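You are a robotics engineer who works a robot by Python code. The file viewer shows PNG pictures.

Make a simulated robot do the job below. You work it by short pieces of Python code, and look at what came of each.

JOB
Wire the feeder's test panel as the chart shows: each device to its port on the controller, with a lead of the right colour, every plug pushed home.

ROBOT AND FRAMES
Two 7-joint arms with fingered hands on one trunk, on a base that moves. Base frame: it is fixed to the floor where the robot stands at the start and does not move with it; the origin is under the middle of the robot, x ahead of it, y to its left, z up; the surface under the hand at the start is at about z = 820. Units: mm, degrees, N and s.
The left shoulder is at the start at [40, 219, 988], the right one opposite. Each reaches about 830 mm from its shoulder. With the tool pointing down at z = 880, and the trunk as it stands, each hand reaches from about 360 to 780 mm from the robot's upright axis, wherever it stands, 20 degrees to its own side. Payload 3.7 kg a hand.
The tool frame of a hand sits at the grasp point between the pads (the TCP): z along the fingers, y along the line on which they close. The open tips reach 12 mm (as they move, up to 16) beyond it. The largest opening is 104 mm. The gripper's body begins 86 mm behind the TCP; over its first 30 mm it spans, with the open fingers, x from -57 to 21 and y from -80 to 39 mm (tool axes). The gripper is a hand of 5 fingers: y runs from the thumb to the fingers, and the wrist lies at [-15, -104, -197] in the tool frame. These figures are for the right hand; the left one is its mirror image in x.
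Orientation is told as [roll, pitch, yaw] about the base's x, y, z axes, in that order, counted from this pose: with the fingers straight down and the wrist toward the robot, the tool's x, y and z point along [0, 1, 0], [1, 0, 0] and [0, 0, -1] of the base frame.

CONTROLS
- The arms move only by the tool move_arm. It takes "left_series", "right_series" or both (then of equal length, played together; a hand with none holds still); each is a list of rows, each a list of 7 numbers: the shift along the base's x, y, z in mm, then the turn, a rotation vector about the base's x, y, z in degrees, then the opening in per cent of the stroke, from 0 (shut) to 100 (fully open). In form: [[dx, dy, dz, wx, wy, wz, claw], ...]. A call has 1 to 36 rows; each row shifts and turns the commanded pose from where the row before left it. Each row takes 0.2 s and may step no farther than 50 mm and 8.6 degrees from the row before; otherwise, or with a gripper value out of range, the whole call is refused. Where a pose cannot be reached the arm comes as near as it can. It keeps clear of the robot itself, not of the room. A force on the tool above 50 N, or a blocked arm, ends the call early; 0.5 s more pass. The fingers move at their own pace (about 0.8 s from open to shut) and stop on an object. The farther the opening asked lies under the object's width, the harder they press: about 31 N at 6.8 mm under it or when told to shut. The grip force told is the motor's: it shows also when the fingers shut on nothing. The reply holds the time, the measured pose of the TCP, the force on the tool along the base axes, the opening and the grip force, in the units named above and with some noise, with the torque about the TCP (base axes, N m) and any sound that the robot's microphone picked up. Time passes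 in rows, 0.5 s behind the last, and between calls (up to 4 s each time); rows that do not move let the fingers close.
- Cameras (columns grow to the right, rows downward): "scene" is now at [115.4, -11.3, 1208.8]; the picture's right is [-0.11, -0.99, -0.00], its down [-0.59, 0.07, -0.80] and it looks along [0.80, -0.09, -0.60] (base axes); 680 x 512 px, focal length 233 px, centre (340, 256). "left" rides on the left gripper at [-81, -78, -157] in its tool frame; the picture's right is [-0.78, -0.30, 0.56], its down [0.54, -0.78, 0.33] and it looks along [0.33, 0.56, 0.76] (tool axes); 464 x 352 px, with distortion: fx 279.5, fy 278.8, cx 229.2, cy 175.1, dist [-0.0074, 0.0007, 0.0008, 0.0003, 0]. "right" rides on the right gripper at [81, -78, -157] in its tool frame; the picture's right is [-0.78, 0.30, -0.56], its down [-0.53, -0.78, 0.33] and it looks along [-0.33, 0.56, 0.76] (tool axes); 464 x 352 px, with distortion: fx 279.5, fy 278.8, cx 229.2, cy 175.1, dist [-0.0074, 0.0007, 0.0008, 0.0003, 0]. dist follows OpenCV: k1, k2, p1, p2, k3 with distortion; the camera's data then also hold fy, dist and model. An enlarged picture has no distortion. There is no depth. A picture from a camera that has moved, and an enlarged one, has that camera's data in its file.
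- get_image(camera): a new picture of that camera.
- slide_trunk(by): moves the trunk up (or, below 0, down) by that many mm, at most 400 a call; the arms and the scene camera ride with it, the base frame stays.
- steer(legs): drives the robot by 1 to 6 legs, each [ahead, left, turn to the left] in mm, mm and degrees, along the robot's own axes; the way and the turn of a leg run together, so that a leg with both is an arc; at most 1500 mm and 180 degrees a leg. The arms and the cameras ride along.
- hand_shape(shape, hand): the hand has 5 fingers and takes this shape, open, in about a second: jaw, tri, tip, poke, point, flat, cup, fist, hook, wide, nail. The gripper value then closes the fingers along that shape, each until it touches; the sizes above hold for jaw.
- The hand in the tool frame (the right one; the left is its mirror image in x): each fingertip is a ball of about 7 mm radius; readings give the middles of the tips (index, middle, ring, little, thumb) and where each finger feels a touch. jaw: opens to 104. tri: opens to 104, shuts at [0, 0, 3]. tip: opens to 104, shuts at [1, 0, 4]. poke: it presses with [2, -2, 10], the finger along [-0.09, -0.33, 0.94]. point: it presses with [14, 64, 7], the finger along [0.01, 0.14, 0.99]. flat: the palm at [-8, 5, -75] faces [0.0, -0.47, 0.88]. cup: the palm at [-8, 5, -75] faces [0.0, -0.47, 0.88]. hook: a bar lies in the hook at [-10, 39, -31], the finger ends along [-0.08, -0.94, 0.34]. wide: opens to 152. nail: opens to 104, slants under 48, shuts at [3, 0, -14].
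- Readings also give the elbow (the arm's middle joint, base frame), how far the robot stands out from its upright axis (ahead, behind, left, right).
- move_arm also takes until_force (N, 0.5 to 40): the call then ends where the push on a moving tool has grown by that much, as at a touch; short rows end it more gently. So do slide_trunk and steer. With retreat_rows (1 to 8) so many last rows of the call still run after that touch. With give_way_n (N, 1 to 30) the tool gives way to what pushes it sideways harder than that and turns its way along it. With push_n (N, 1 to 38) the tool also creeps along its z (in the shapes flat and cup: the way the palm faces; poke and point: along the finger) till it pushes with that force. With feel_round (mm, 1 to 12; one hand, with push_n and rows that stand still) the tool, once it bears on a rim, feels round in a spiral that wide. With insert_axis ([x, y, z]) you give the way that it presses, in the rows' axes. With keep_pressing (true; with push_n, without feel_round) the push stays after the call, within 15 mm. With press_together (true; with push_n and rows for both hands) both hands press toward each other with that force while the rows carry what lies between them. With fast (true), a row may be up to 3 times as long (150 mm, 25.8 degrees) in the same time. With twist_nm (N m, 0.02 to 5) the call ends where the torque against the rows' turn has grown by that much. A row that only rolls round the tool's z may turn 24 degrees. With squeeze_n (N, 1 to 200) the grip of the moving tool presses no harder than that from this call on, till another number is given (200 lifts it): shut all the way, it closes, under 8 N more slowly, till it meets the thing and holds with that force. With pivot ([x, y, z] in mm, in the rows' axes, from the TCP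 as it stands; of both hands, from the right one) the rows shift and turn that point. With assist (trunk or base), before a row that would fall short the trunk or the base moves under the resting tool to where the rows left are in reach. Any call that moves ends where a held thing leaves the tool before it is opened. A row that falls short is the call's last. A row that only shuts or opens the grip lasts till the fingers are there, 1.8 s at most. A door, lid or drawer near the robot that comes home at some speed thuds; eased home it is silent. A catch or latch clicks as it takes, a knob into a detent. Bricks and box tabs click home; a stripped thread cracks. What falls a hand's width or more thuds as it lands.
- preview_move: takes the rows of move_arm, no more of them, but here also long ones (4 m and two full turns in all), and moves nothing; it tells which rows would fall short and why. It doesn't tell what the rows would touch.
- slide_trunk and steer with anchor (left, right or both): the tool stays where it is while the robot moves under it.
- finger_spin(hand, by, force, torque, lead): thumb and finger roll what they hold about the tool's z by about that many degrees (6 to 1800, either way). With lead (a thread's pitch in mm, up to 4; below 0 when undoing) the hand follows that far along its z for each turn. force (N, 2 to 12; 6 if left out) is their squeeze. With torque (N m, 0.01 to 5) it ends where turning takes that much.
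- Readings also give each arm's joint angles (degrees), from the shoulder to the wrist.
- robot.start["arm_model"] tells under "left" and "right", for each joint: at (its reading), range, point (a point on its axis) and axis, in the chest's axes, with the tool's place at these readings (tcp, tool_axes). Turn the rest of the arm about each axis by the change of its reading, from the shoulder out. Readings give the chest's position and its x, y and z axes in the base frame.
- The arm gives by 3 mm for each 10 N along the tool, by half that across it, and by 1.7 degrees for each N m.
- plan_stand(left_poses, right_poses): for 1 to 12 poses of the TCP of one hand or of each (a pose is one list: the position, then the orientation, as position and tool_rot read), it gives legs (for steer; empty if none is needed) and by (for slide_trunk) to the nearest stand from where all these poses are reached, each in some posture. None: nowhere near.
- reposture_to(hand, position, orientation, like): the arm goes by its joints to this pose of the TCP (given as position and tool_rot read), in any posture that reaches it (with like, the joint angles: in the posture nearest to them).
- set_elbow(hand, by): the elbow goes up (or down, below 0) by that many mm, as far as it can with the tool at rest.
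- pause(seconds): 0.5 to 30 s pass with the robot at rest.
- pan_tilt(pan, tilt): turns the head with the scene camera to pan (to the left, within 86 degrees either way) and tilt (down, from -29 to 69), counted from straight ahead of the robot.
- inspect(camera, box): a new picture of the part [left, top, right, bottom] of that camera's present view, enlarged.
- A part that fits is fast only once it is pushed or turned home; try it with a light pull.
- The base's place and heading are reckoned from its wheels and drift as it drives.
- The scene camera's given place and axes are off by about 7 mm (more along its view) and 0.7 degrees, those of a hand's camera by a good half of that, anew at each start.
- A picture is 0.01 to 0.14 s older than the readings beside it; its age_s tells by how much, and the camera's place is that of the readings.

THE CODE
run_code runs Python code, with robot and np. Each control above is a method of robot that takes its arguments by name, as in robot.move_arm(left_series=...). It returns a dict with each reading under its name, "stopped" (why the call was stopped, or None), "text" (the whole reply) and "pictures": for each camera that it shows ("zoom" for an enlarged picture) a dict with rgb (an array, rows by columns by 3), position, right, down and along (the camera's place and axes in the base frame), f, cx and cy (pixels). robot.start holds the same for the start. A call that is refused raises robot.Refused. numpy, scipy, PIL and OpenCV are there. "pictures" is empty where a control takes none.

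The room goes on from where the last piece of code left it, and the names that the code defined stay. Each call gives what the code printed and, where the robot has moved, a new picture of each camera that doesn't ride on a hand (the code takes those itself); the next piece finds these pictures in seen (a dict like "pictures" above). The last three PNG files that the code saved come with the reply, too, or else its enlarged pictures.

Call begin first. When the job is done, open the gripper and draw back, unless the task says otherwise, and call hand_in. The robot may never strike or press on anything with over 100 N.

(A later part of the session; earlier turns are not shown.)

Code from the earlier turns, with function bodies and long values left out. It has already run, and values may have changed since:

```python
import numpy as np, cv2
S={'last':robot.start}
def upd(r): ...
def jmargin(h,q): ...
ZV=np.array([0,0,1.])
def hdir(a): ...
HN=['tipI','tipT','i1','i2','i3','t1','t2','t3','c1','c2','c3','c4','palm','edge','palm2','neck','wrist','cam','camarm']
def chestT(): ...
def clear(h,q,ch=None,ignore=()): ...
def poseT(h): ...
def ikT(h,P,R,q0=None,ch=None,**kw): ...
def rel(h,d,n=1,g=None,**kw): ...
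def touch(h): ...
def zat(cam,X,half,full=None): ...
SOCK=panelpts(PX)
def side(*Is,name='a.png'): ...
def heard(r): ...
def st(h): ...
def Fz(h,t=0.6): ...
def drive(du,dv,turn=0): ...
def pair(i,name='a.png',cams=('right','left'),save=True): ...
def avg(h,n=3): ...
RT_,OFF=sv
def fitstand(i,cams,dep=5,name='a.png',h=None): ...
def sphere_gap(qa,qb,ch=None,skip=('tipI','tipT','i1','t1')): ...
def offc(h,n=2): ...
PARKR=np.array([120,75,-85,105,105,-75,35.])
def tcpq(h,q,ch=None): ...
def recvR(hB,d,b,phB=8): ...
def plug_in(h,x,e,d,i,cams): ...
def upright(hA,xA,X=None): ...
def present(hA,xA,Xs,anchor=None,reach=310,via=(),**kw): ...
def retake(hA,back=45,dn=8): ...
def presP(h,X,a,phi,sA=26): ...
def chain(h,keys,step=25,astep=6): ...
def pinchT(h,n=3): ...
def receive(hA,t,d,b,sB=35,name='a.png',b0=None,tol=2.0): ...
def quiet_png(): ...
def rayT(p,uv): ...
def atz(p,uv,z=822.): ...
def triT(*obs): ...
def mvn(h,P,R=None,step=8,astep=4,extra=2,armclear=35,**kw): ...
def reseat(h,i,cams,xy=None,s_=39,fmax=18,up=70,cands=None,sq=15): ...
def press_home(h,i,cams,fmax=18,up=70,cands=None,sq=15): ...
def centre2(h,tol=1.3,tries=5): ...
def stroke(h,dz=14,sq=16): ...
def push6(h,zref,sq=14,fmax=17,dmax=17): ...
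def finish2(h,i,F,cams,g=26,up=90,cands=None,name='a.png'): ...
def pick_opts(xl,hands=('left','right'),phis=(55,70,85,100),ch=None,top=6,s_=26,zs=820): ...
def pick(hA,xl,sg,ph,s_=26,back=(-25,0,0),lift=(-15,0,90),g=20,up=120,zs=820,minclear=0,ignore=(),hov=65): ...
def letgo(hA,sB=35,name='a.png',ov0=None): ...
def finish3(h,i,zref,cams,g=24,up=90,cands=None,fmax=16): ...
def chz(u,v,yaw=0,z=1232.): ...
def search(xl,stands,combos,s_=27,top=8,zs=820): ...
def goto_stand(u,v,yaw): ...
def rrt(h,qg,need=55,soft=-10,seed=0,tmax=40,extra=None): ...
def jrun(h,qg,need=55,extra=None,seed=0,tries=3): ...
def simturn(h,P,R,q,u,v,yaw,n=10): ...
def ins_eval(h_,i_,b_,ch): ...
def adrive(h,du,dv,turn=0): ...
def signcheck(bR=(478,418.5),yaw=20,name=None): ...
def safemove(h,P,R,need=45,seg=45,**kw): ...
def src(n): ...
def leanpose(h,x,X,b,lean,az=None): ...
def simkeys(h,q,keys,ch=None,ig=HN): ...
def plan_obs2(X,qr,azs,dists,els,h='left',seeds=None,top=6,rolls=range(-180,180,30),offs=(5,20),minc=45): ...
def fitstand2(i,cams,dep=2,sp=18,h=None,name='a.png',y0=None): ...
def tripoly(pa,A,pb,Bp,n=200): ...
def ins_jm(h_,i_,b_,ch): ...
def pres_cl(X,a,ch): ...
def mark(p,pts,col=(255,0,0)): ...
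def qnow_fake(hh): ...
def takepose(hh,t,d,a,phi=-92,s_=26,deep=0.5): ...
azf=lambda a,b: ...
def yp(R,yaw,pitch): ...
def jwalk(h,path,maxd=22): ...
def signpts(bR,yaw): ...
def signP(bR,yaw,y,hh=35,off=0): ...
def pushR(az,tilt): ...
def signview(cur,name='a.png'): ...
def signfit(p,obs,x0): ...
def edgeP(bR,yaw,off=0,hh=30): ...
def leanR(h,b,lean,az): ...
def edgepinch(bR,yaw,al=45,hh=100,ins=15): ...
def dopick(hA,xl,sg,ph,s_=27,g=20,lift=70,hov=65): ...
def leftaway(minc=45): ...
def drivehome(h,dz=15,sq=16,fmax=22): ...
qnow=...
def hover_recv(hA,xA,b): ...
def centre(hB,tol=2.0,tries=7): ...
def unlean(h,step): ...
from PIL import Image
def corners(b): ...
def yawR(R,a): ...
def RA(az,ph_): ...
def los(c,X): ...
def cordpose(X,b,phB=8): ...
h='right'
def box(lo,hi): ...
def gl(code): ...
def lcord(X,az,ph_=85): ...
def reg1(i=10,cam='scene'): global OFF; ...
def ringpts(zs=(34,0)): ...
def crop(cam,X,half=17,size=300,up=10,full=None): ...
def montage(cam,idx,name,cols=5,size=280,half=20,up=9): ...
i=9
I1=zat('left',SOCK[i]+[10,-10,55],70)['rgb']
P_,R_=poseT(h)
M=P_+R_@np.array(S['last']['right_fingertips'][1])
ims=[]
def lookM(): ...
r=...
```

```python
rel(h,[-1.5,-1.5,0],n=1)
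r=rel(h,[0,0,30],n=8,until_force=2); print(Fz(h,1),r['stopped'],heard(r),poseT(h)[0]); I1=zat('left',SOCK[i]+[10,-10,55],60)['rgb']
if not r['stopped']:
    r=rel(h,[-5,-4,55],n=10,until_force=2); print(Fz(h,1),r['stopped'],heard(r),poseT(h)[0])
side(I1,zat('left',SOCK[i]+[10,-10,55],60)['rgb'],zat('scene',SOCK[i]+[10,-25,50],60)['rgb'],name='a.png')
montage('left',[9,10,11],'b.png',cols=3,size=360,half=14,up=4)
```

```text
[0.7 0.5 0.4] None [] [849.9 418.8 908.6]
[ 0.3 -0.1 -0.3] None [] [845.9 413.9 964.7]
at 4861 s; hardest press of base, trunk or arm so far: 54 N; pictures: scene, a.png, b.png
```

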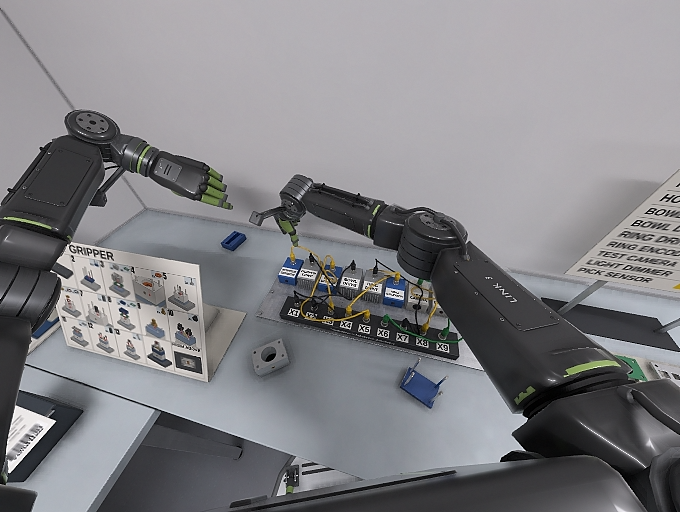

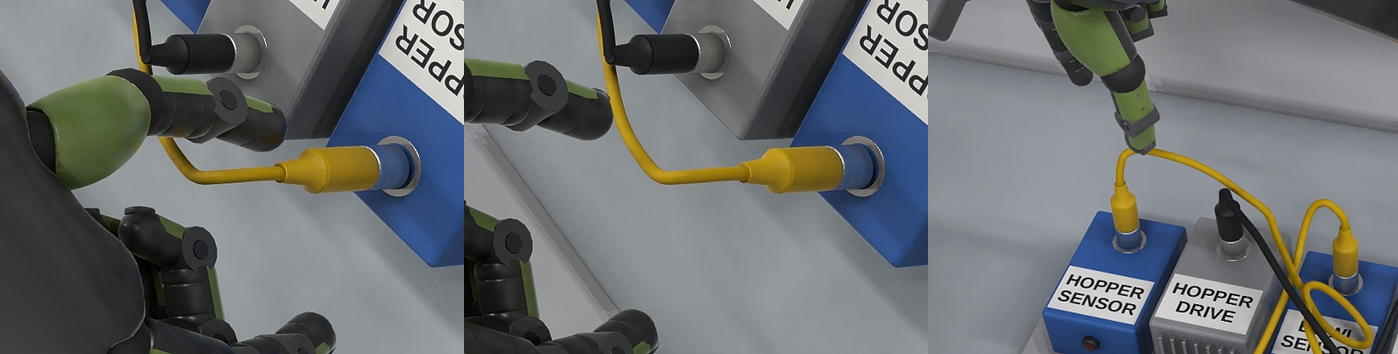

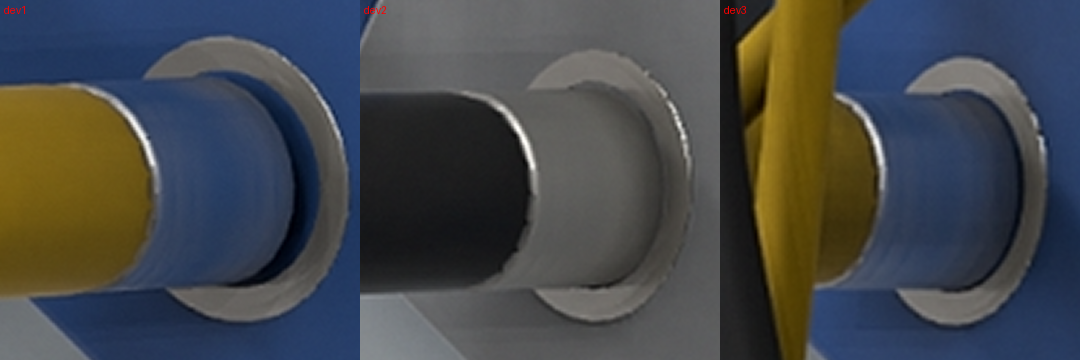

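```python
rel(h,[-10,-30,90],n=5); jrun('right',PARKR,need=55)
c,C=chestT(); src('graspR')
def lpress(b_,s_=33,up=0,phB=3):
    R_=recvR('left',-ZV,b_,phB); return SOCK[9]+ZV*(s_-8.5+up)-R_@[-0.5,0,3.4],R_
seedsL=[np.array(s,float) for s in ([74,-2,-88,44,64,-45,16],[50,16,-67,100,58,-70,-4],[40,20,-50,80,40,-70,60],[70,20,-70,80,70,-70,20],[20,20,-20,80,30,-60,60])]
for s_ in ((c[0],c[1],22),(270,30,22),(270,-40,22),(245,60,5)):
    ch=chz(*s_,c[2])
    for b_ in (-40,-20,0,20,40):
        P_,R_=lpress(b_); bb=None
        for q0 in seedsL:
            q,e=ikT('left',P_,R_,q0,ch)
            if e<1:
                cl=clear('left',q,ch,ignore=HN); sc=min(jmargin('left',q),20)+min(cl[0],90)/2
                if bb is None or sc>bb[0]: bb=(round(sc),np.round(q).astype(int).tolist(),round(jmargin('left',q)),cl,clear('left',q,ch,ignore=('plug9','dev0','fore','upper')))
        print(np.round(s_),b_,bb, 'open side az',round(np.degrees(np.arctan2(-R_[1,0],-R_[0,0]))%360))
```

```text
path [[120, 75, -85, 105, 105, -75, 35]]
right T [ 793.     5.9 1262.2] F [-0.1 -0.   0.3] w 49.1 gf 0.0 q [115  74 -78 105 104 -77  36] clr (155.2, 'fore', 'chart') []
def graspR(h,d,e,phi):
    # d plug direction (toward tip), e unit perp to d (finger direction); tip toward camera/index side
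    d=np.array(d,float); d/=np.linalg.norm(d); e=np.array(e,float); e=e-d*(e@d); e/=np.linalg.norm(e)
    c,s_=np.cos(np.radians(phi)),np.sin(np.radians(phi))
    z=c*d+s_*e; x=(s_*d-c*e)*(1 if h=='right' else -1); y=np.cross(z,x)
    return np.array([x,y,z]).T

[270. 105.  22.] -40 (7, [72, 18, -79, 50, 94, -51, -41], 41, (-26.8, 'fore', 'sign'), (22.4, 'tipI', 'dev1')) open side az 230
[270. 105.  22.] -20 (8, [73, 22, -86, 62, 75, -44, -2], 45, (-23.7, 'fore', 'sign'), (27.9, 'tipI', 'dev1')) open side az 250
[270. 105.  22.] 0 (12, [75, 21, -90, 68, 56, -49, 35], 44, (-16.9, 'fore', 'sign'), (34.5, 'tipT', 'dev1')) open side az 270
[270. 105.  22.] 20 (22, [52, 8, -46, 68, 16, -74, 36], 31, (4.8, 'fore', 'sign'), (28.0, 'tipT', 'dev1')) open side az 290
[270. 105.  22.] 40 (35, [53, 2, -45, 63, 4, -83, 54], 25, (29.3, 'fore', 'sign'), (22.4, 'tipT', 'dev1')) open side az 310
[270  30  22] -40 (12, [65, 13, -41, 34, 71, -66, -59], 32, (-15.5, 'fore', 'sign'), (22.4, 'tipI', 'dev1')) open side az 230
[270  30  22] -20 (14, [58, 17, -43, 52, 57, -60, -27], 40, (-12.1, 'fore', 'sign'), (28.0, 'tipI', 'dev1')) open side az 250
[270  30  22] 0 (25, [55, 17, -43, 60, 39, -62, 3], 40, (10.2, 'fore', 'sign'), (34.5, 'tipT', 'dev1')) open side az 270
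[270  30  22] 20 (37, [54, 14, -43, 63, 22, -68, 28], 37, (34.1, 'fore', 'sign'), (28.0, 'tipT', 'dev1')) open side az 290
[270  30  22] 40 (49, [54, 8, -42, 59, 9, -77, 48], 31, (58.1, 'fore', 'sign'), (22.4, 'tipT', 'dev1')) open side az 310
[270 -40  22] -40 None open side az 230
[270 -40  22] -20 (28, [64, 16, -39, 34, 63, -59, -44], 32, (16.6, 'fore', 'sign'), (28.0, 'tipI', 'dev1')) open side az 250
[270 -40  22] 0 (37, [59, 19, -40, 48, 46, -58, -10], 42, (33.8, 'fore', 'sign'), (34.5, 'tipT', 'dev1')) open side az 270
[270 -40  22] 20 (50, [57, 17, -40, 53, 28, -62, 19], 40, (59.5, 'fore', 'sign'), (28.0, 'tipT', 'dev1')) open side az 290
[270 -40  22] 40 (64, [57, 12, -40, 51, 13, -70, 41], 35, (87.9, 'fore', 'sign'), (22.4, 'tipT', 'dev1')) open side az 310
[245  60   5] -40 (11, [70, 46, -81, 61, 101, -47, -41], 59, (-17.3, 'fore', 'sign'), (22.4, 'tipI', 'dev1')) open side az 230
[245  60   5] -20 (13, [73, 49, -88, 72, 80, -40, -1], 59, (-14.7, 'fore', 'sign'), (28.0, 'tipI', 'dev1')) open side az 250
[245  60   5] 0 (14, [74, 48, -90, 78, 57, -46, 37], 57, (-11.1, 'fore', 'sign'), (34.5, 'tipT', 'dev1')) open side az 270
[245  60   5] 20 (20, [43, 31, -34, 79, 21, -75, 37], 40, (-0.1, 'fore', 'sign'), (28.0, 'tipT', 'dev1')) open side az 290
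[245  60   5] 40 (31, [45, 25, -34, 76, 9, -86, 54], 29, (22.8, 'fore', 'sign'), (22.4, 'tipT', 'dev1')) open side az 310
at 4866 s; hardest press of base, trunk or arm so far: 54 N; pictures: scene
```

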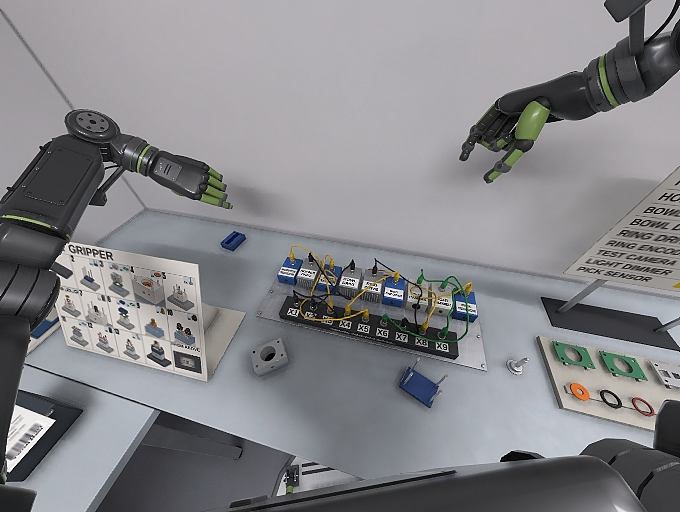

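```python
c,C=chestT(); dB=np.array([0,-145.,0])
leftaway()
for q in (PARKR,[99,23,-97,93,83,-53,20],[106,32,-73,78,129,-87,-55],[105,45,-85,105,95,-65,10]):
    q=np.array(q,float); print(q,[clear('right',q,(c+dB*f,C)) for f in (0,1)],tcpq('right',q,(c+dB,C))[0],sphere_gap(qnow('left'),q))
print([clear('left',qnow('left'),(c+dB*f,C)) for f in (0,.5,1)])
```

```text
away (99.5, 16, 314, 0.6, 0.25)
left T [ 717.7  616.9 1309.1] F [-0.4 -0.   0.3] w 26.2 gf 0.1 q [109  33 -59  30 102 -98 -67] clr (233.5, 'tipT', 'sign') []
[120.  75. -85. 105. 105. -75.  35.] [(156.4, 'fore', 'chart'), (96.4, 'edge', 'chart')] [ 791.8 -143.3 1261.6] (314, 'upper', 'upper')
[ 99.  23. -97.  93.  83. -53.  20.] [(139.9, 'tipI', 'plug10'), (104.7, 'fore', 'chart')] [ 737.8  175.2 1054.6] (273, 'upper', 'cam')
[106.  32. -73.  78. 129. -87. -55.] [(162.2, 'fore', 'wall'), (94.1, 'fore', 'chart')] [ 723.1   70.5 1257.8] (314, 'upper', 'upper')
[105.  45. -85. 105.  95. -65.  10.] [(136.3, 'fore', 'chart'), (93.0, 'fore', 'chart')] [ 753.8   50.2 1161.2] (314, 'upper', 'upper')
[(225.6, 'tipT', 'sign'), (224.5, 'tipT', 'sign'), (223.5, 'tipT', 'sign')]
at 4870 s; hardest press of base, trunk or arm so far: 54 N; pictures: scene
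```

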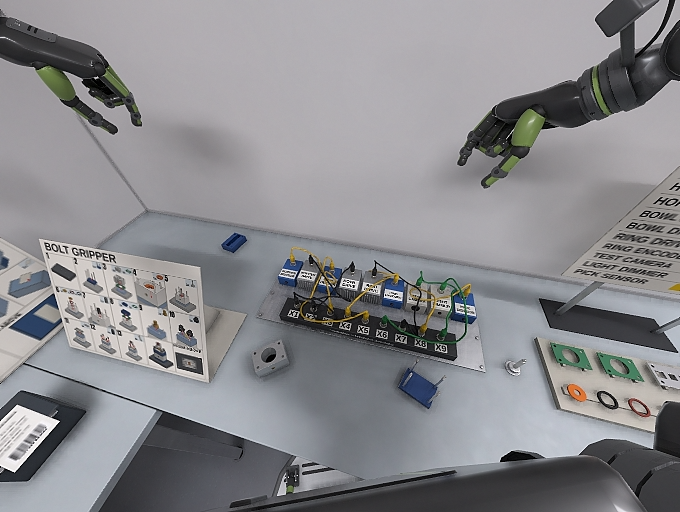

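```python
drive(-3,-130); upd(robot.pan_tilt(pan=5,tilt=45)); c,C=chestT(); print(c,np.degrees(np.arctan2(C[1,0],C[0,0]))); st('right'); st('left')
ims=[]
for k in (9,0,4,14):
    p=zat('scene',SOCK[k],25); ims.append(mark(p,[SOCK[k]+11*hdir(a_) for a_ in range(150,330,20)]))
side(*ims,name='a.png')
P_,R_=lpress(38); qp,e=ikT('left',P_,R_,np.array([57,12,-40,51,13,-70,41.])); qh,e2=ikT('left',P_+ZV*130,R_,qp); print(np.round(qp),e,clear('left',qp,ignore=HN),np.round(qh),e2,clear('left',qh))
for oo in simkeys('left',qh,[(P_+ZV*130,R_),(P_+ZV*60,R_),(P_-ZV*10,R_)],ig=HN): print(oo)
path=rrt('left',qh,need=65); print([np.round(k).astype(int).tolist() for k in path])
```

```text
clear [(230.4, 'tipT', 'sign'), (115.0, 'palm2', 'chart')]
None [] chest [ 270.2  -31.1 1234.3]
[ 270.3  -31.3 1234.3] 22.172644158643156
right T [ 790.6 -128.8 1261.9] F [-0.1  0.2 -0.1] w 49.1 gf 0.0 q [114  75 -79 106 103 -76  36] clr (109.1, 'palm2', 'chart') []
left T [ 715.6  484.5 1309.4] F [-0.3 -0.5 -1.2] w 26.2 gf 0.0 q [109  33 -59  30 102 -98 -67] clr (230.6, 'tipT', 'sign') []
[ 57.  12. -40.  52.  13. -69.  40.] 0.13400916930359827 (83.2, 'fore', 'sign') [ 66.  13. -37.  60.  18. -85.  36.] 0.007911445178585197 (89.5, 'fore', 'sign')
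([60, 13, -39, 58, 15, -77, 38], np.float64(0.0), 32, (80.7, 'fore', 'sign'))
([56, 11, -40, 51, 13, -67, 40], np.float64(0.0), 34, (80.9, 'fore', 'sign'))
[[66, 13, -37, 60, 18, -85, 36]]
at 4875 s; hardest press of base, trunk or arm so far: 54 N; pictures: scene
```

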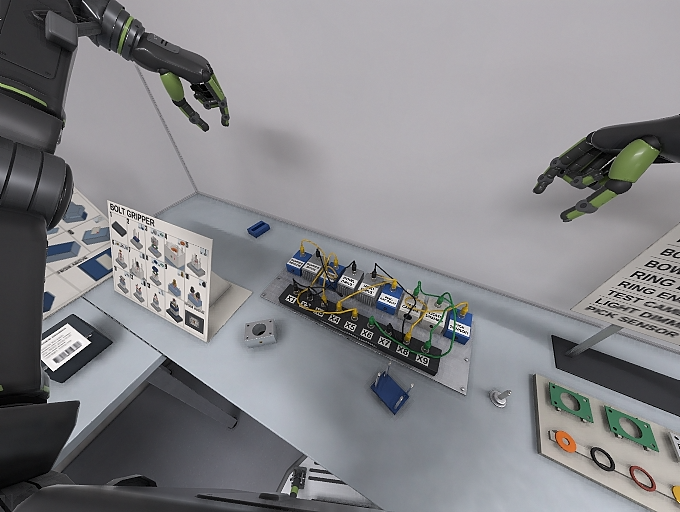

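```python
ims=[]
for k in (9,0,4,14):
    p=zat('scene',SOCK[k],25); ims.append(mark(p,[SOCK[k]+11*hdir(a_) for a_ in range(110,290,20)]))
side(*[I.crop((170,100,510,412)) for I in ims],name='reg.png')
```

```text
at 4875 s; hardest press of base, trunk or arm so far: 54 N; pictures: reg.png
```

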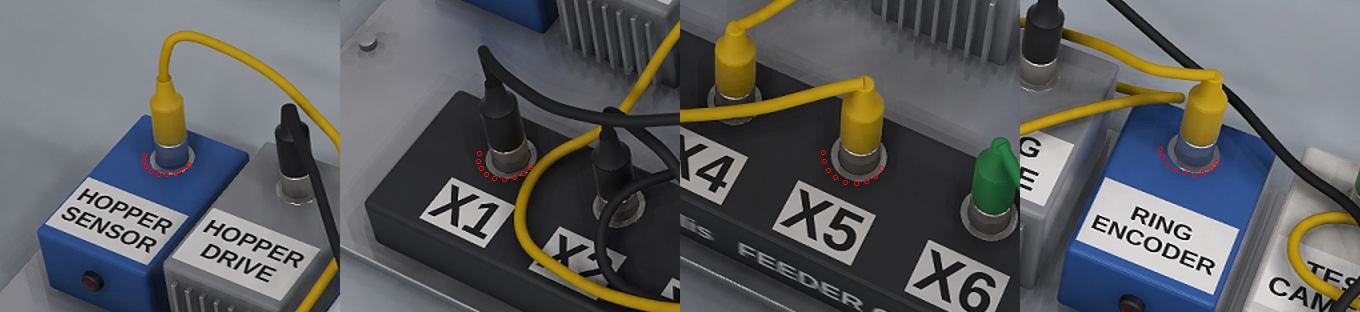

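```python
OFF=OFF-np.array([2.6,-2.0,0]); h='left'; i=9; SHIFT={}
jwalk('left',path); rel('left',[0,0,0],g=28,n=2,squeeze_n=18)
P_,R_=lpress(38); mvn('left',P_+ZV*75,R_,step=12,armclear=55); st('left')
cams=('left','scene','right')
ims=[mark(zat(c_,SOCK[i]+ZV*10,24),[SOCK[i]+11*hdir(a_) for a_ in range(0,360,20)]+[SOCK[i]+ZV*45]) for c_ in cams]; side(*ims,name='reg.png')
```

```text
left T [ 827.1  413.7 1026.4] F [ 0.6 -0.8 -0.3] w 26.2 gf 0.0 q [ 66  14 -37  61  18 -86  36] clr (90.1, 'fore', 'sign') []
left T [831.3 412.4 968.1] F [0.4 0.1 0.7] w 29.5 gf 0.0 q [ 61  13 -38  58  15 -79  38] clr (45.9, 'tipI', 'plug9') []
at 4882 s; hardest press of base, trunk or arm so far: 54 N; pictures: scene, reg.png
```

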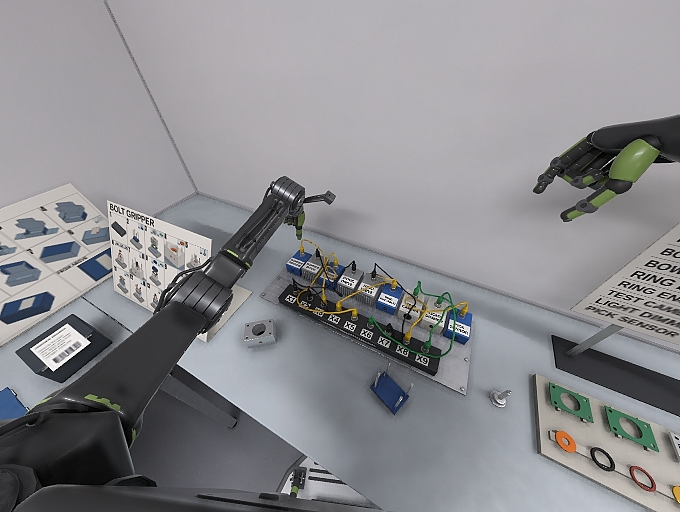

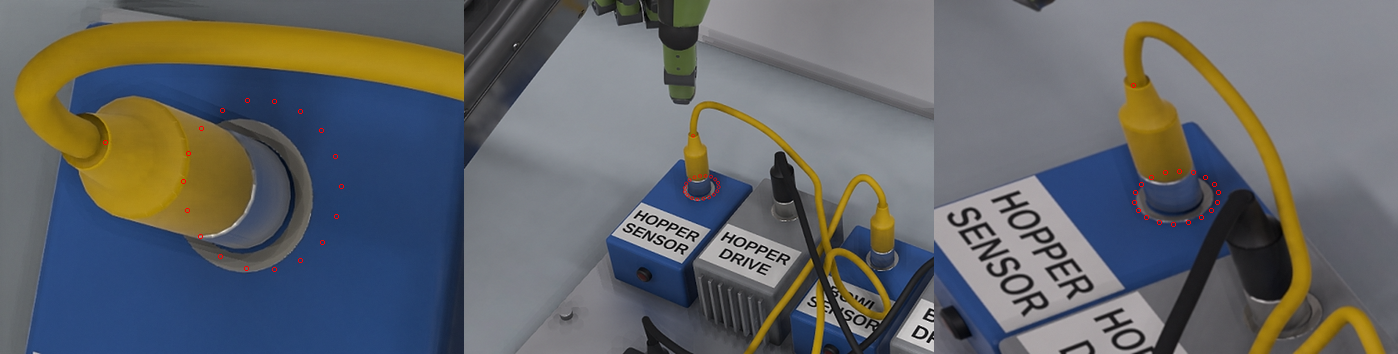

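```python
p=zat('left',SOCK[i]+ZV*10,24); Y=atz(p,(245,195),SOCK[i][2]); SHIFT[('left',i)]=SOCK[i]-Y; print(SHIFT)
y,(t,d)=fitstand(i,cams,dep=8.5,h=h,name='a.png')
Pn=t-d*32-R_@[-0.5,0,3.4]-SHIFT[('left',i)]; print(Pn,P_)
mvn(h,Pn+ZV*45,R_,step=8,armclear=55); ee=Pn+ZV*45-poseT(h)[0]; rel(h,ee*[0.7,0.7,0],n=2)
r=rel(h,[0,0,Pn[2]-poseT(h)[0][2]],n=9,until_force=2); print(r['stopped']); st(h)
side(*[zat(c_,[SOCK[i],SOCK[i]+ZV*75],22)['rgb'] for c_ in cams],name='b.png')
```

```text
{('left', 9): array([ 1.9, -1.9,  0. ])}
standing [ 0.2  1.8 11.  -1.8  0.5] 0.87
[829.3 415.2 890.6] [830.3 411.7 894.1]
None
left T [828.2 415.  889.5] F [-0.8  0.3 -0.4] w 29.5 gf 0.1 q [ 56  11 -39  51  12 -68  40] clr (2.9, 'tipI', 'plug9') []
at 4886 s; hardest press of base, trunk or arm so far: 54 N; pictures: scene, a.png, b.png
```

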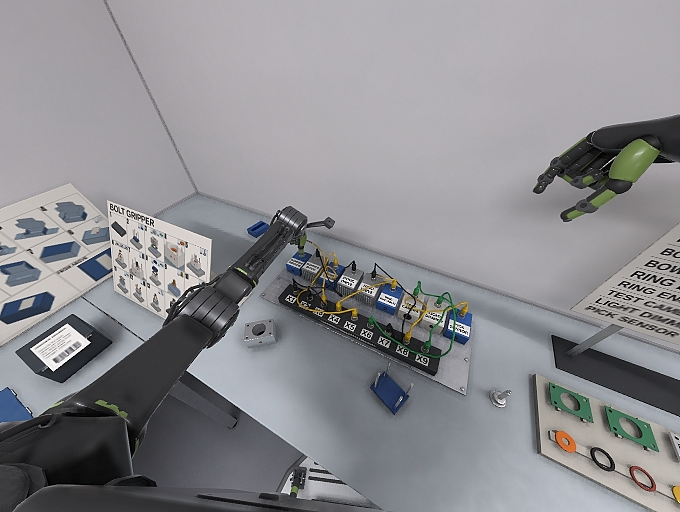

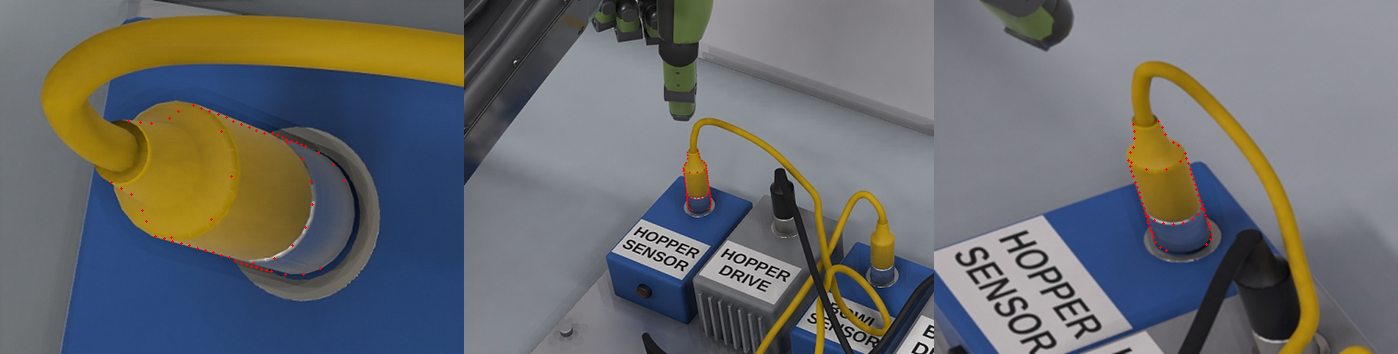

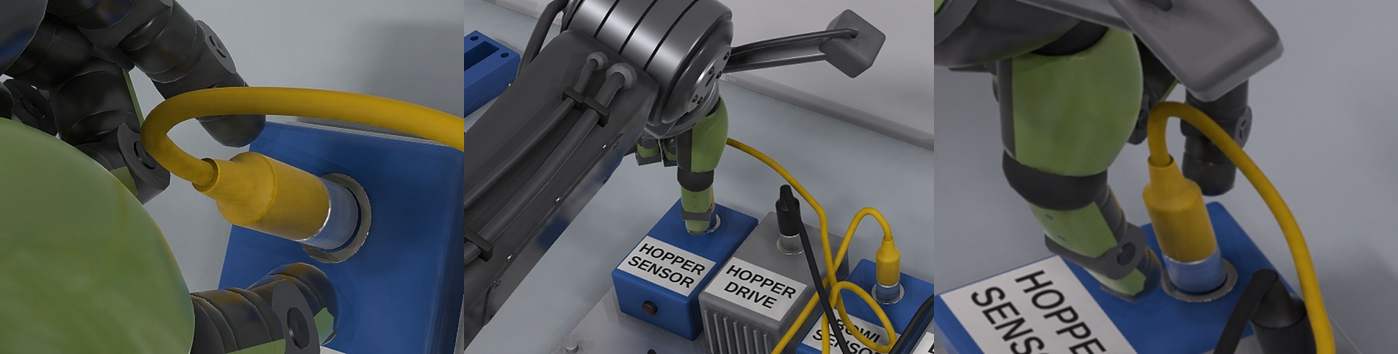

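```python
for k in range(6):
    r=rel(h,[0,0,0],g=0,n=5,squeeze_n=4); oc=offc(h,4); F=Fz(h,1); print('try',k,oc,r[h+'_grip_width'],F,poseT(h)[0])
    if oc is None or (abs(oc[0]-0.3)<1.2 and np.linalg.norm(F[:2])<1.6): break
    mvv=R_[:,0]*np.clip((oc[0]-0.3)*0.35,-2,2)+R_[:,1]*np.clip((F@R_[:,1])*0.4,-1.5,1.5)
    rel(h,[0,0,0],g=24); rel(h,mvv*[1,1,0],n=1); rel(h,[0,0,0],n=2)
rel(h,[0,0,0],g=0,n=3,squeeze_n=14); print(avg(h,2),offc(h,4),Fz(h,1))
ims=pair(i,name='b.png',cams=('left','right'))
```

```text
try 0 [-4.6  0.  -1.2] 8.9 [-0.7  0.2  0.2] [828.  415.1 889.9]
try 1 [0.  0.  1.1] 10.5 [-1.9 -0.7 -0.6] [829.7 414.5 888. ]
try 2 [-0.7  0.   0.2] 7.7 [-1.8 -0.9  0.3] [828.3 413.6 887.9]
try 3 [-0.2  0.   1.4] 7.3 [1.4 0.5 0. ] [828.9 413.  887.7]
w 6.2 gf 13.7 tips [[-4.2, 10.4, 4.6], [0.4, -11.2, 2.6]] touch [[-3.4, 7.3, 5.0], [-0.7, -6.5, 2.7]] [-0.9  0.  -0.4] [-1.2  3.5  0.2]
at 4918 s; hardest press of base, trunk or arm so far: 54 N; pictures: scene, b.png
```

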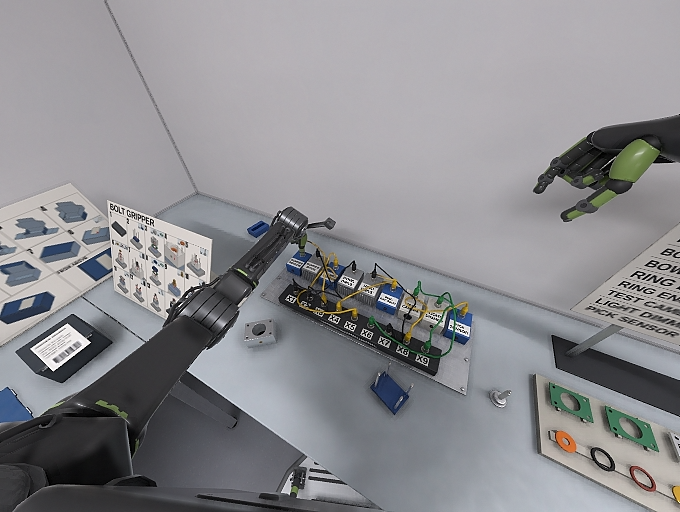

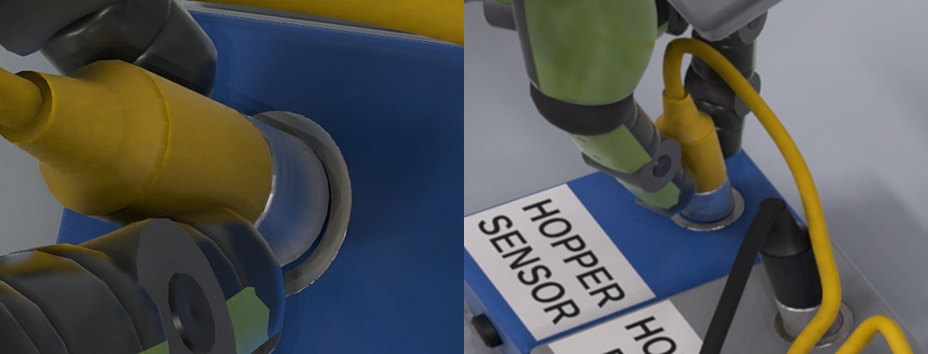

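```python
z0=poseT(h)[0][2]; ims=[]
rel(h,[-0.4,1.0,0],n=1); print(Fz(h,.5),offc(h,2))
for dz in (7,3):
    r=rel(h,[0,0,-dz],n=2); F=RT_.T@np.array(r[h+'_wrist_force']); print('%.1f'%(z0-poseT(h)[0][2]),F,heard(r),r[h+'_grip_width'],offc(h,1),poseT(h)[0])
    ims+=[crop('left',SOCK[i],16,330,4),crop('right',SOCK[i],16,330,4)]
    if np.linalg.norm(F[:2])>6 or r[h+'_grip_width']<3.5 or F[2]>16: break
side(*ims,name='b.png')
```

```text
[-1.1  2.7  0.3] [-0.6  0.  -0.5]
0.8 [-3.   1.7  7.9] [] 7.0 [-0.8  0.   1.6] [828.1 413.9 887.9]
2.9 [-5.   0.6  9.4] [] 7.9 [-1.2 -0.   0.7] [828.2 414.7 886. ]
at 4922 s; hardest press of base, trunk or arm so far: 54 N; pictures: scene, b.png
```

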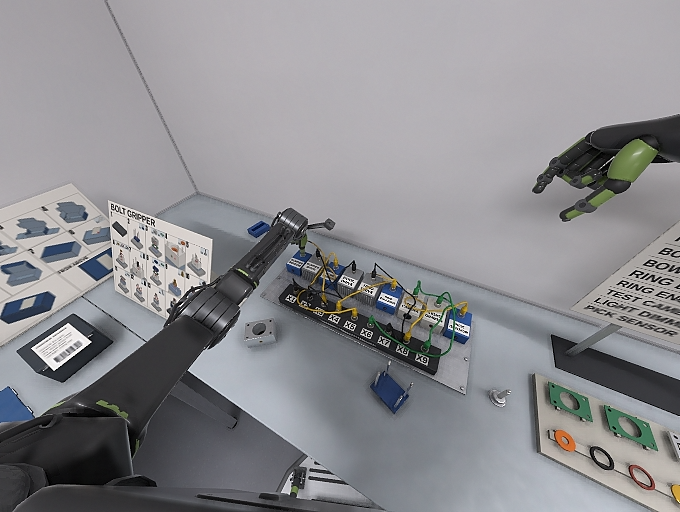

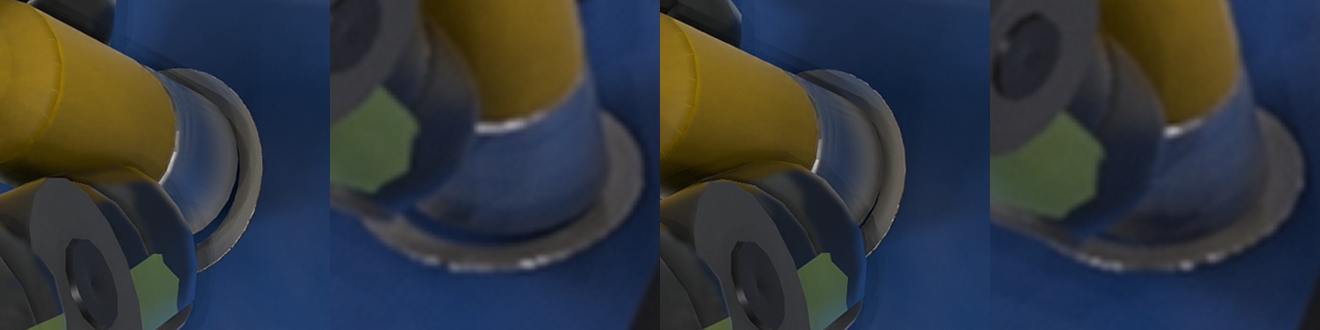

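```python
ims=[]
for mvv in ([-2.2,-1.2,0],[0,0,-3],[0,0,-2.5]):
    if mvv[2]: Fy=F@R_[:,1]; mvv=np.array(mvv)+R_[:,1]*[1,1,0]*np.clip(Fy*0.5,-1.5,1.5)*(abs(Fy)>1)
    r=rel(h,mvv,n=1); F=Fz(h,.5); oc=offc(h,1); print('%.1f'%(z0-poseT(h)[0][2]),F,heard(r),r[h+'_grip_width'],oc,poseT(h)[0])
    ims+=[crop('left',SOCK[i],16,240,4),crop('right',SOCK[i],16,240,4)]
    if np.linalg.norm(F[:2])>6 or r[h+'_grip_width']<3.5 or F[2]>15 or oc is None or abs(oc[0])>3: break
side(*ims,name='b.png')
```

```text
3.6 [-1.   1.8  8.7] [] 6.9 [ 1.4  0.  -1. ] [826.1 415.6 885.2]
6.4 [-3.2 -9.7  6.7] [] 3.2 [ 0.1  0.  -4.6] [828.3 406.4 882.4]
at 4925 s; hardest press of base, trunk or arm so far: 54 N; pictures: scene, b.png
```

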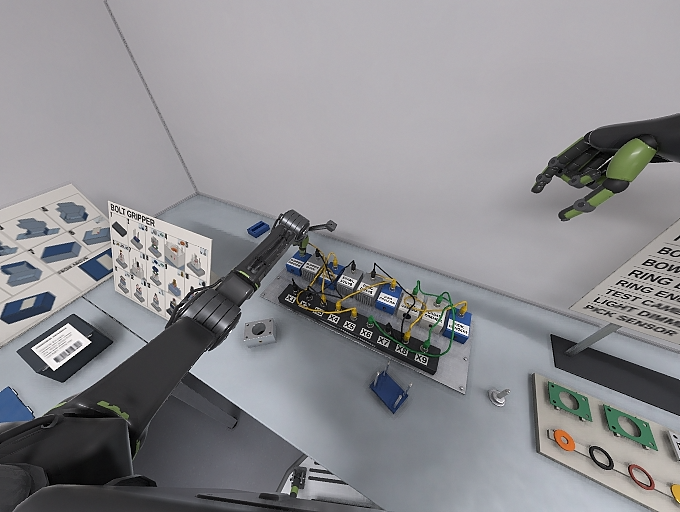

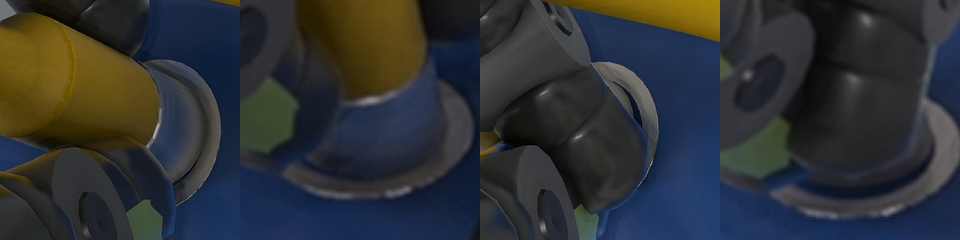

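```python
r=rel(h,[0,0,7],g=28,n=3,squeeze_n=18); print(Fz(h,.5),heard(r),poseT(h)[0])
side(crop('left',SOCK[i],20,400,8),crop('right',SOCK[i],20,400,8),zat('right',[SOCK[i],SOCK[i]+ZV*75],22)['rgb'],name='b.png')
```

```text
[ 0.3  0.1 -0.2] [] [825.8 413.2 882.4]
at 4927 s; hardest press of base, trunk or arm so far: 54 N; pictures: scene, b.png
```

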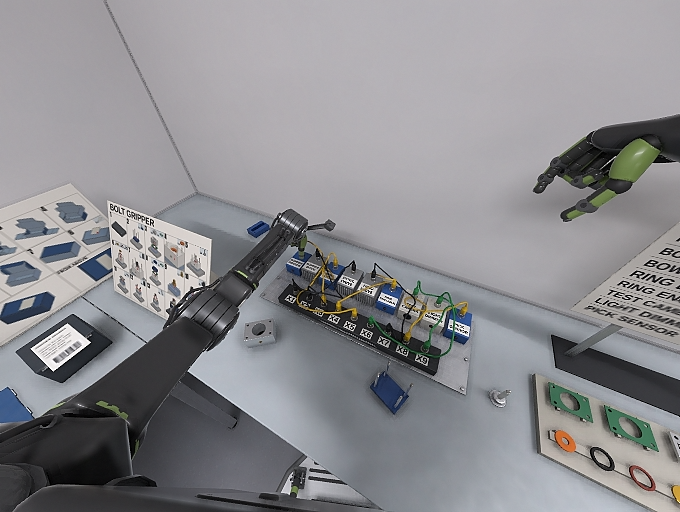

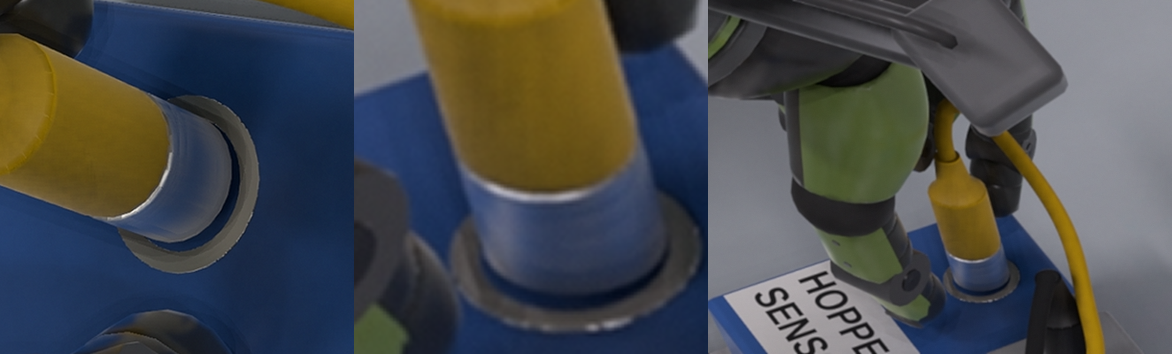

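```python
Pg=np.array([827.6,413.6,890.5]); rel(h,Pg-poseT(h)[0],n=3); rel(h,(Pg-poseT(h)[0])*0.7,n=2)
for k in range(6):
    r=rel(h,[0,0,0],g=0,n=5,squeeze_n=4); oc=offc(h,5); F=Fz(h,1); print('try',k,oc,r[h+'_grip_width'],F,poseT(h)[0])
    if oc is None or (abs(oc[0]+0.3)<1.2 and np.linalg.norm(F[:2])<1.8): break
    mvv=R_[:,0]*np.clip((oc[0]+0.3)*0.35,-2,2)+R_[:,1]*np.clip((F@R_[:,1])*0.35,-1.2,1.2)
    rel(h,[0,0,0],g=24); rel(h,mvv*[1,1,0],n=1); rel(h,[0,0,0],n=2)
rel(h,[0,0,0],g=0,n=3,squeeze_n=11); print(avg(h,2),offc(h,4),Fz(h,1))
side(crop('left',SOCK[i],20,400,8),crop('right',SOCK[i],20,400,8),name='b.png')
```

```text
try 0 [-2.9  0.   0.8] 6.2 [0.4 1.1 1.7] [827.4 413.2 889.4]
try 1 [-1.3  0.   2.2] 8.6 [-0.1  1.2  0.2] [828.2 412.7 891.1]
w 6.8 gf 4.8 tips [[-1.4, 10.9, 4.3], [-0.2, -13.4, 2.3]] touch [[-2.2, 6.8, 4.9], [-0.4, -6.8, 2.8]] [-1.6  0.   1.6] [ 1.6  2.  -0.3]
at 4947 s; hardest press of base, trunk or arm so far: 54 N; pictures: scene, b.png
```

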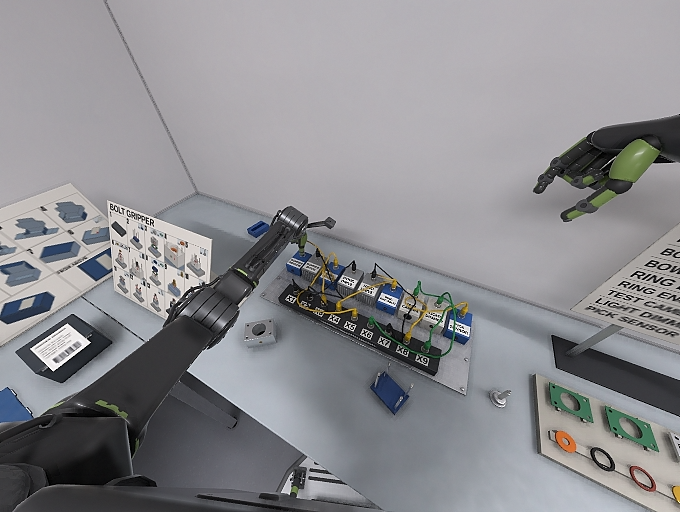

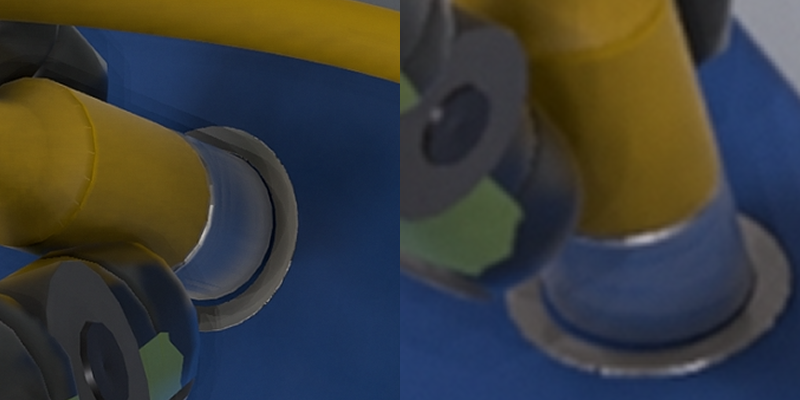

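```python
z0=poseT(h)[0][2]; ims=[]; F=Fz(h,.5)
for k,dz in enumerate((6.5,2.0)):
    Fy=F@R_[:,1] if k else 0
    r=rel(h,np.array([0,0,-dz])+R_[:,1]*[1,1,0]*np.clip(Fy*0.5,-1.5,1.5)*(abs(Fy)>1),n=2); F=Fz(h,.5); oc=offc(h,1); print('%.1f'%(z0-poseT(h)[0][2]),F,heard(r),r[h+'_grip_width'],S['last'][h+'_gripper_force'],oc,poseT(h)[0])
    ims+=[crop('left',SOCK[i],16,330,4),crop('right',SOCK[i],16,330,4)]
    if np.linalg.norm(F[:2])>4.5 or r[h+'_grip_width']<3.5 or F[2]>8.5 or oc is None or abs(oc[0])>3: break
side(*ims,name='b.png')
```

```text
3.6 [-1.   2.2  6.2] [] 8.1 11.0 [-3.6  0.   0.1] [828.8 413.8 887.6]
at 4950 s; hardest press of base, trunk or arm so far: 54 N; pictures: scene, b.png
```

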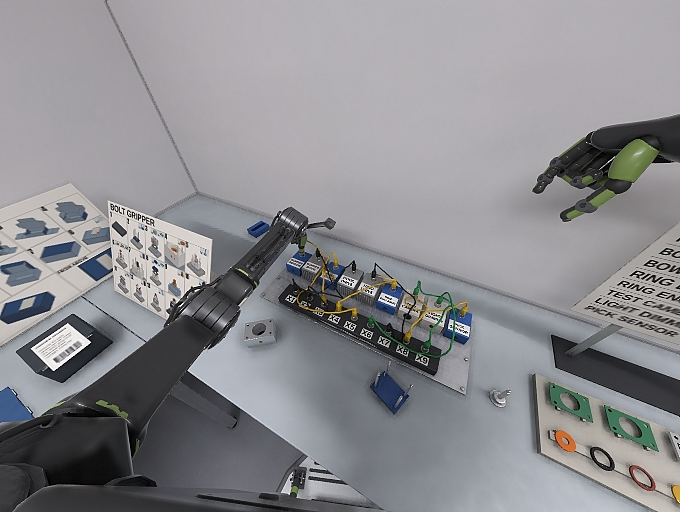

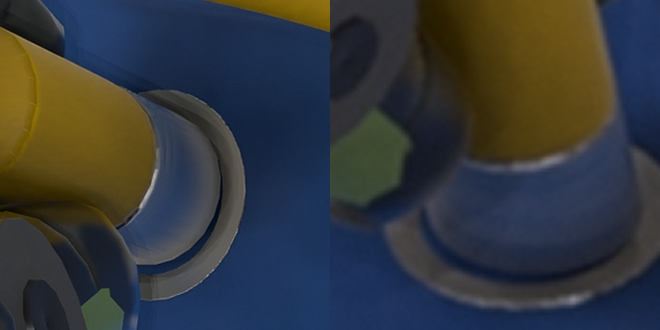

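```python
print(offc(h,3),Fz(h,.5))
rel(h,-R_[:,0]*[1,1,0]*1.0,n=2); F=Fz(h,1); oc=offc(h,4); print(F,oc,avg(h,1),poseT(h)[0])
side(crop('left',SOCK[i],16,330,4),crop('right',SOCK[i],16,330,4),name='b.png')
```

```text
[-4.4  0.   0.8] [-1.7  1.3  7.1]
[-2.8  1.6  6.6] [-5.8  0.  -0.7] w 7.9 gf 10.9 tips [[-1.0, 9.2, 4.1], [0.4, -11.9, 1.8]] touch [[-3.3, 6.9, 3.6], [-2.4, -7.3, 1.4]] [827.3 414.3 887.1]
at 4956 s; hardest press of base, trunk or arm so far: 54 N; pictures: scene, b.png
```

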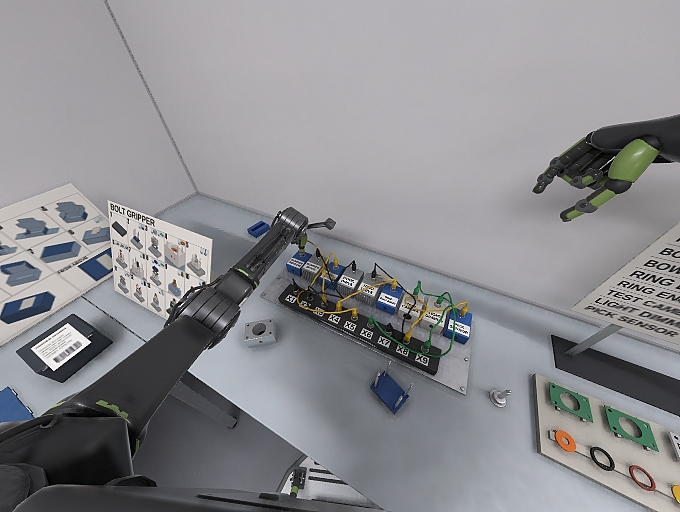

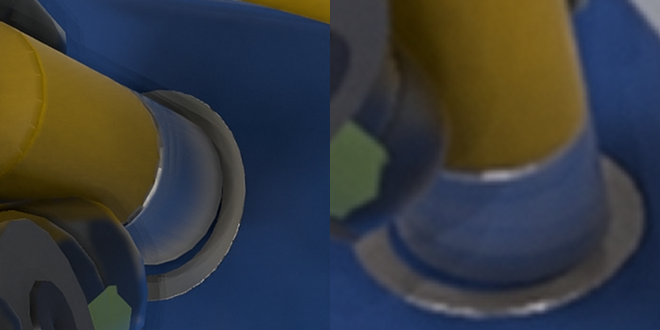

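```python
rel(h,[0,0,4],n=1); rel(h,[0,0,1],g=26,n=2,squeeze_n=18); print(Fz(h,.5))
Pg=np.array([829.0,412.6,890.5]); rel(h,Pg-poseT(h)[0],n=3); rel(h,(Pg-poseT(h)[0])*0.7,n=2)
def recentre(tgt=0.3,tol=0.9,n=7):
    for k in range(n):
        r=rel(h,[0,0,0],g=0,n=5,squeeze_n=4); oc=offc(h,5); F=Fz(h,1); print('try',k,oc,r[h+'_grip_width'],F,poseT(h)[0])
        if oc is None: return False
        if abs(oc[0]-tgt)<tol and np.linalg.norm(F[:2])<1.8: return True
        mvv=R_[:,0]*np.clip((oc[0]-tgt)*0.3,-1.5,1.5)+R_[:,1]*np.clip((F@R_[:,1])*0.3,-1.0,1.0)
        rel(h,[0,0,0],g=24); rel(h,mvv*[1,1,0],n=1); rel(h,[0,0,0],n=2)
    return False
ok=recentre(); print(ok)
side(crop('left',SOCK[i],16,330,4),crop('right',SOCK[i],16,330,4),name='b.png'); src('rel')
```

```text
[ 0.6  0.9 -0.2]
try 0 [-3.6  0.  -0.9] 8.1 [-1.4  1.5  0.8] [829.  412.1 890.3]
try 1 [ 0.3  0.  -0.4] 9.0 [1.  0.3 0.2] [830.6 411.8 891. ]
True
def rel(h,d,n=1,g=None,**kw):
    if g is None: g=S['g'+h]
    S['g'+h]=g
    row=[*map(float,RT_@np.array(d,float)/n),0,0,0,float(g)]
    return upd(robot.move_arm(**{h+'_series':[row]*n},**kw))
at 4973 s; hardest press of base, trunk or arm so far: 54 N; pictures: scene, b.png
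```

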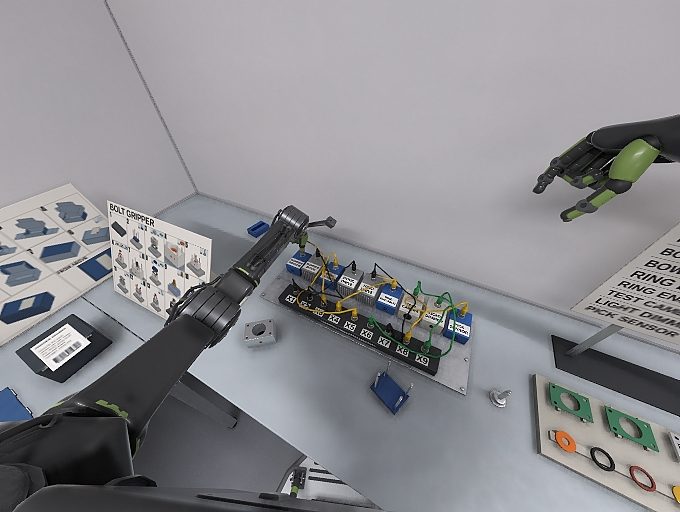

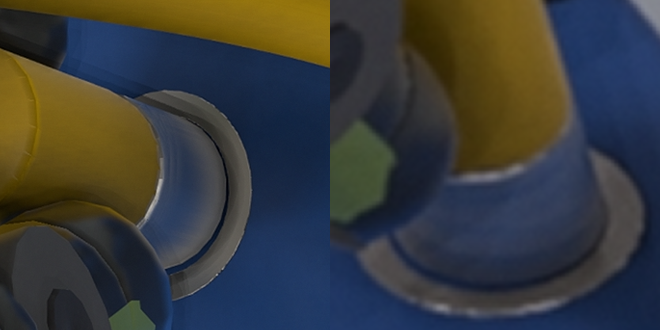

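```python
z0=poseT(h)[0][2]
rel(h,[0,0,0],g=0,n=2,squeeze_n=16)
r=rel(h,np.array([0,0,-11.])-R_[:,1]*[1,1,0]*1.2,n=3); F=RT_.T@np.array(r[h+'_wrist_force']); print('%.1f'%(z0-poseT(h)[0][2]),F,heard(r),r[h+'_grip_width'],touch(h))
r=rel(h,np.array([0,0,float(np.clip((F[2]-4)/1.7,0,8))]),n=1); print(RT_.T@np.array(r[h+'_wrist_force']),heard(r))
r=rel(h,[0,0,0],g=26,n=2,squeeze_n=18); print(Fz(h,.5),heard(r),poseT(h)[0])
side(crop('left',SOCK[i],16,400,4),crop('right',SOCK[i],16,400,4),crop('right',SOCK[11],16,400,4),name='b.png')
```

```text
2.3 [-2.4  1.9 13.3] [] 7.9 [[-2.5, 6.3, 4.0], None, None, None, [-2.1, -7.8, 2.7]]
[-2.1  1.6  7.1] []
[ 0.8 -0.   0.2] [] [830.  412.7 892.6]
at 4979 s; hardest press of base, trunk or arm so far: 54 N; pictures: scene, b.png
```

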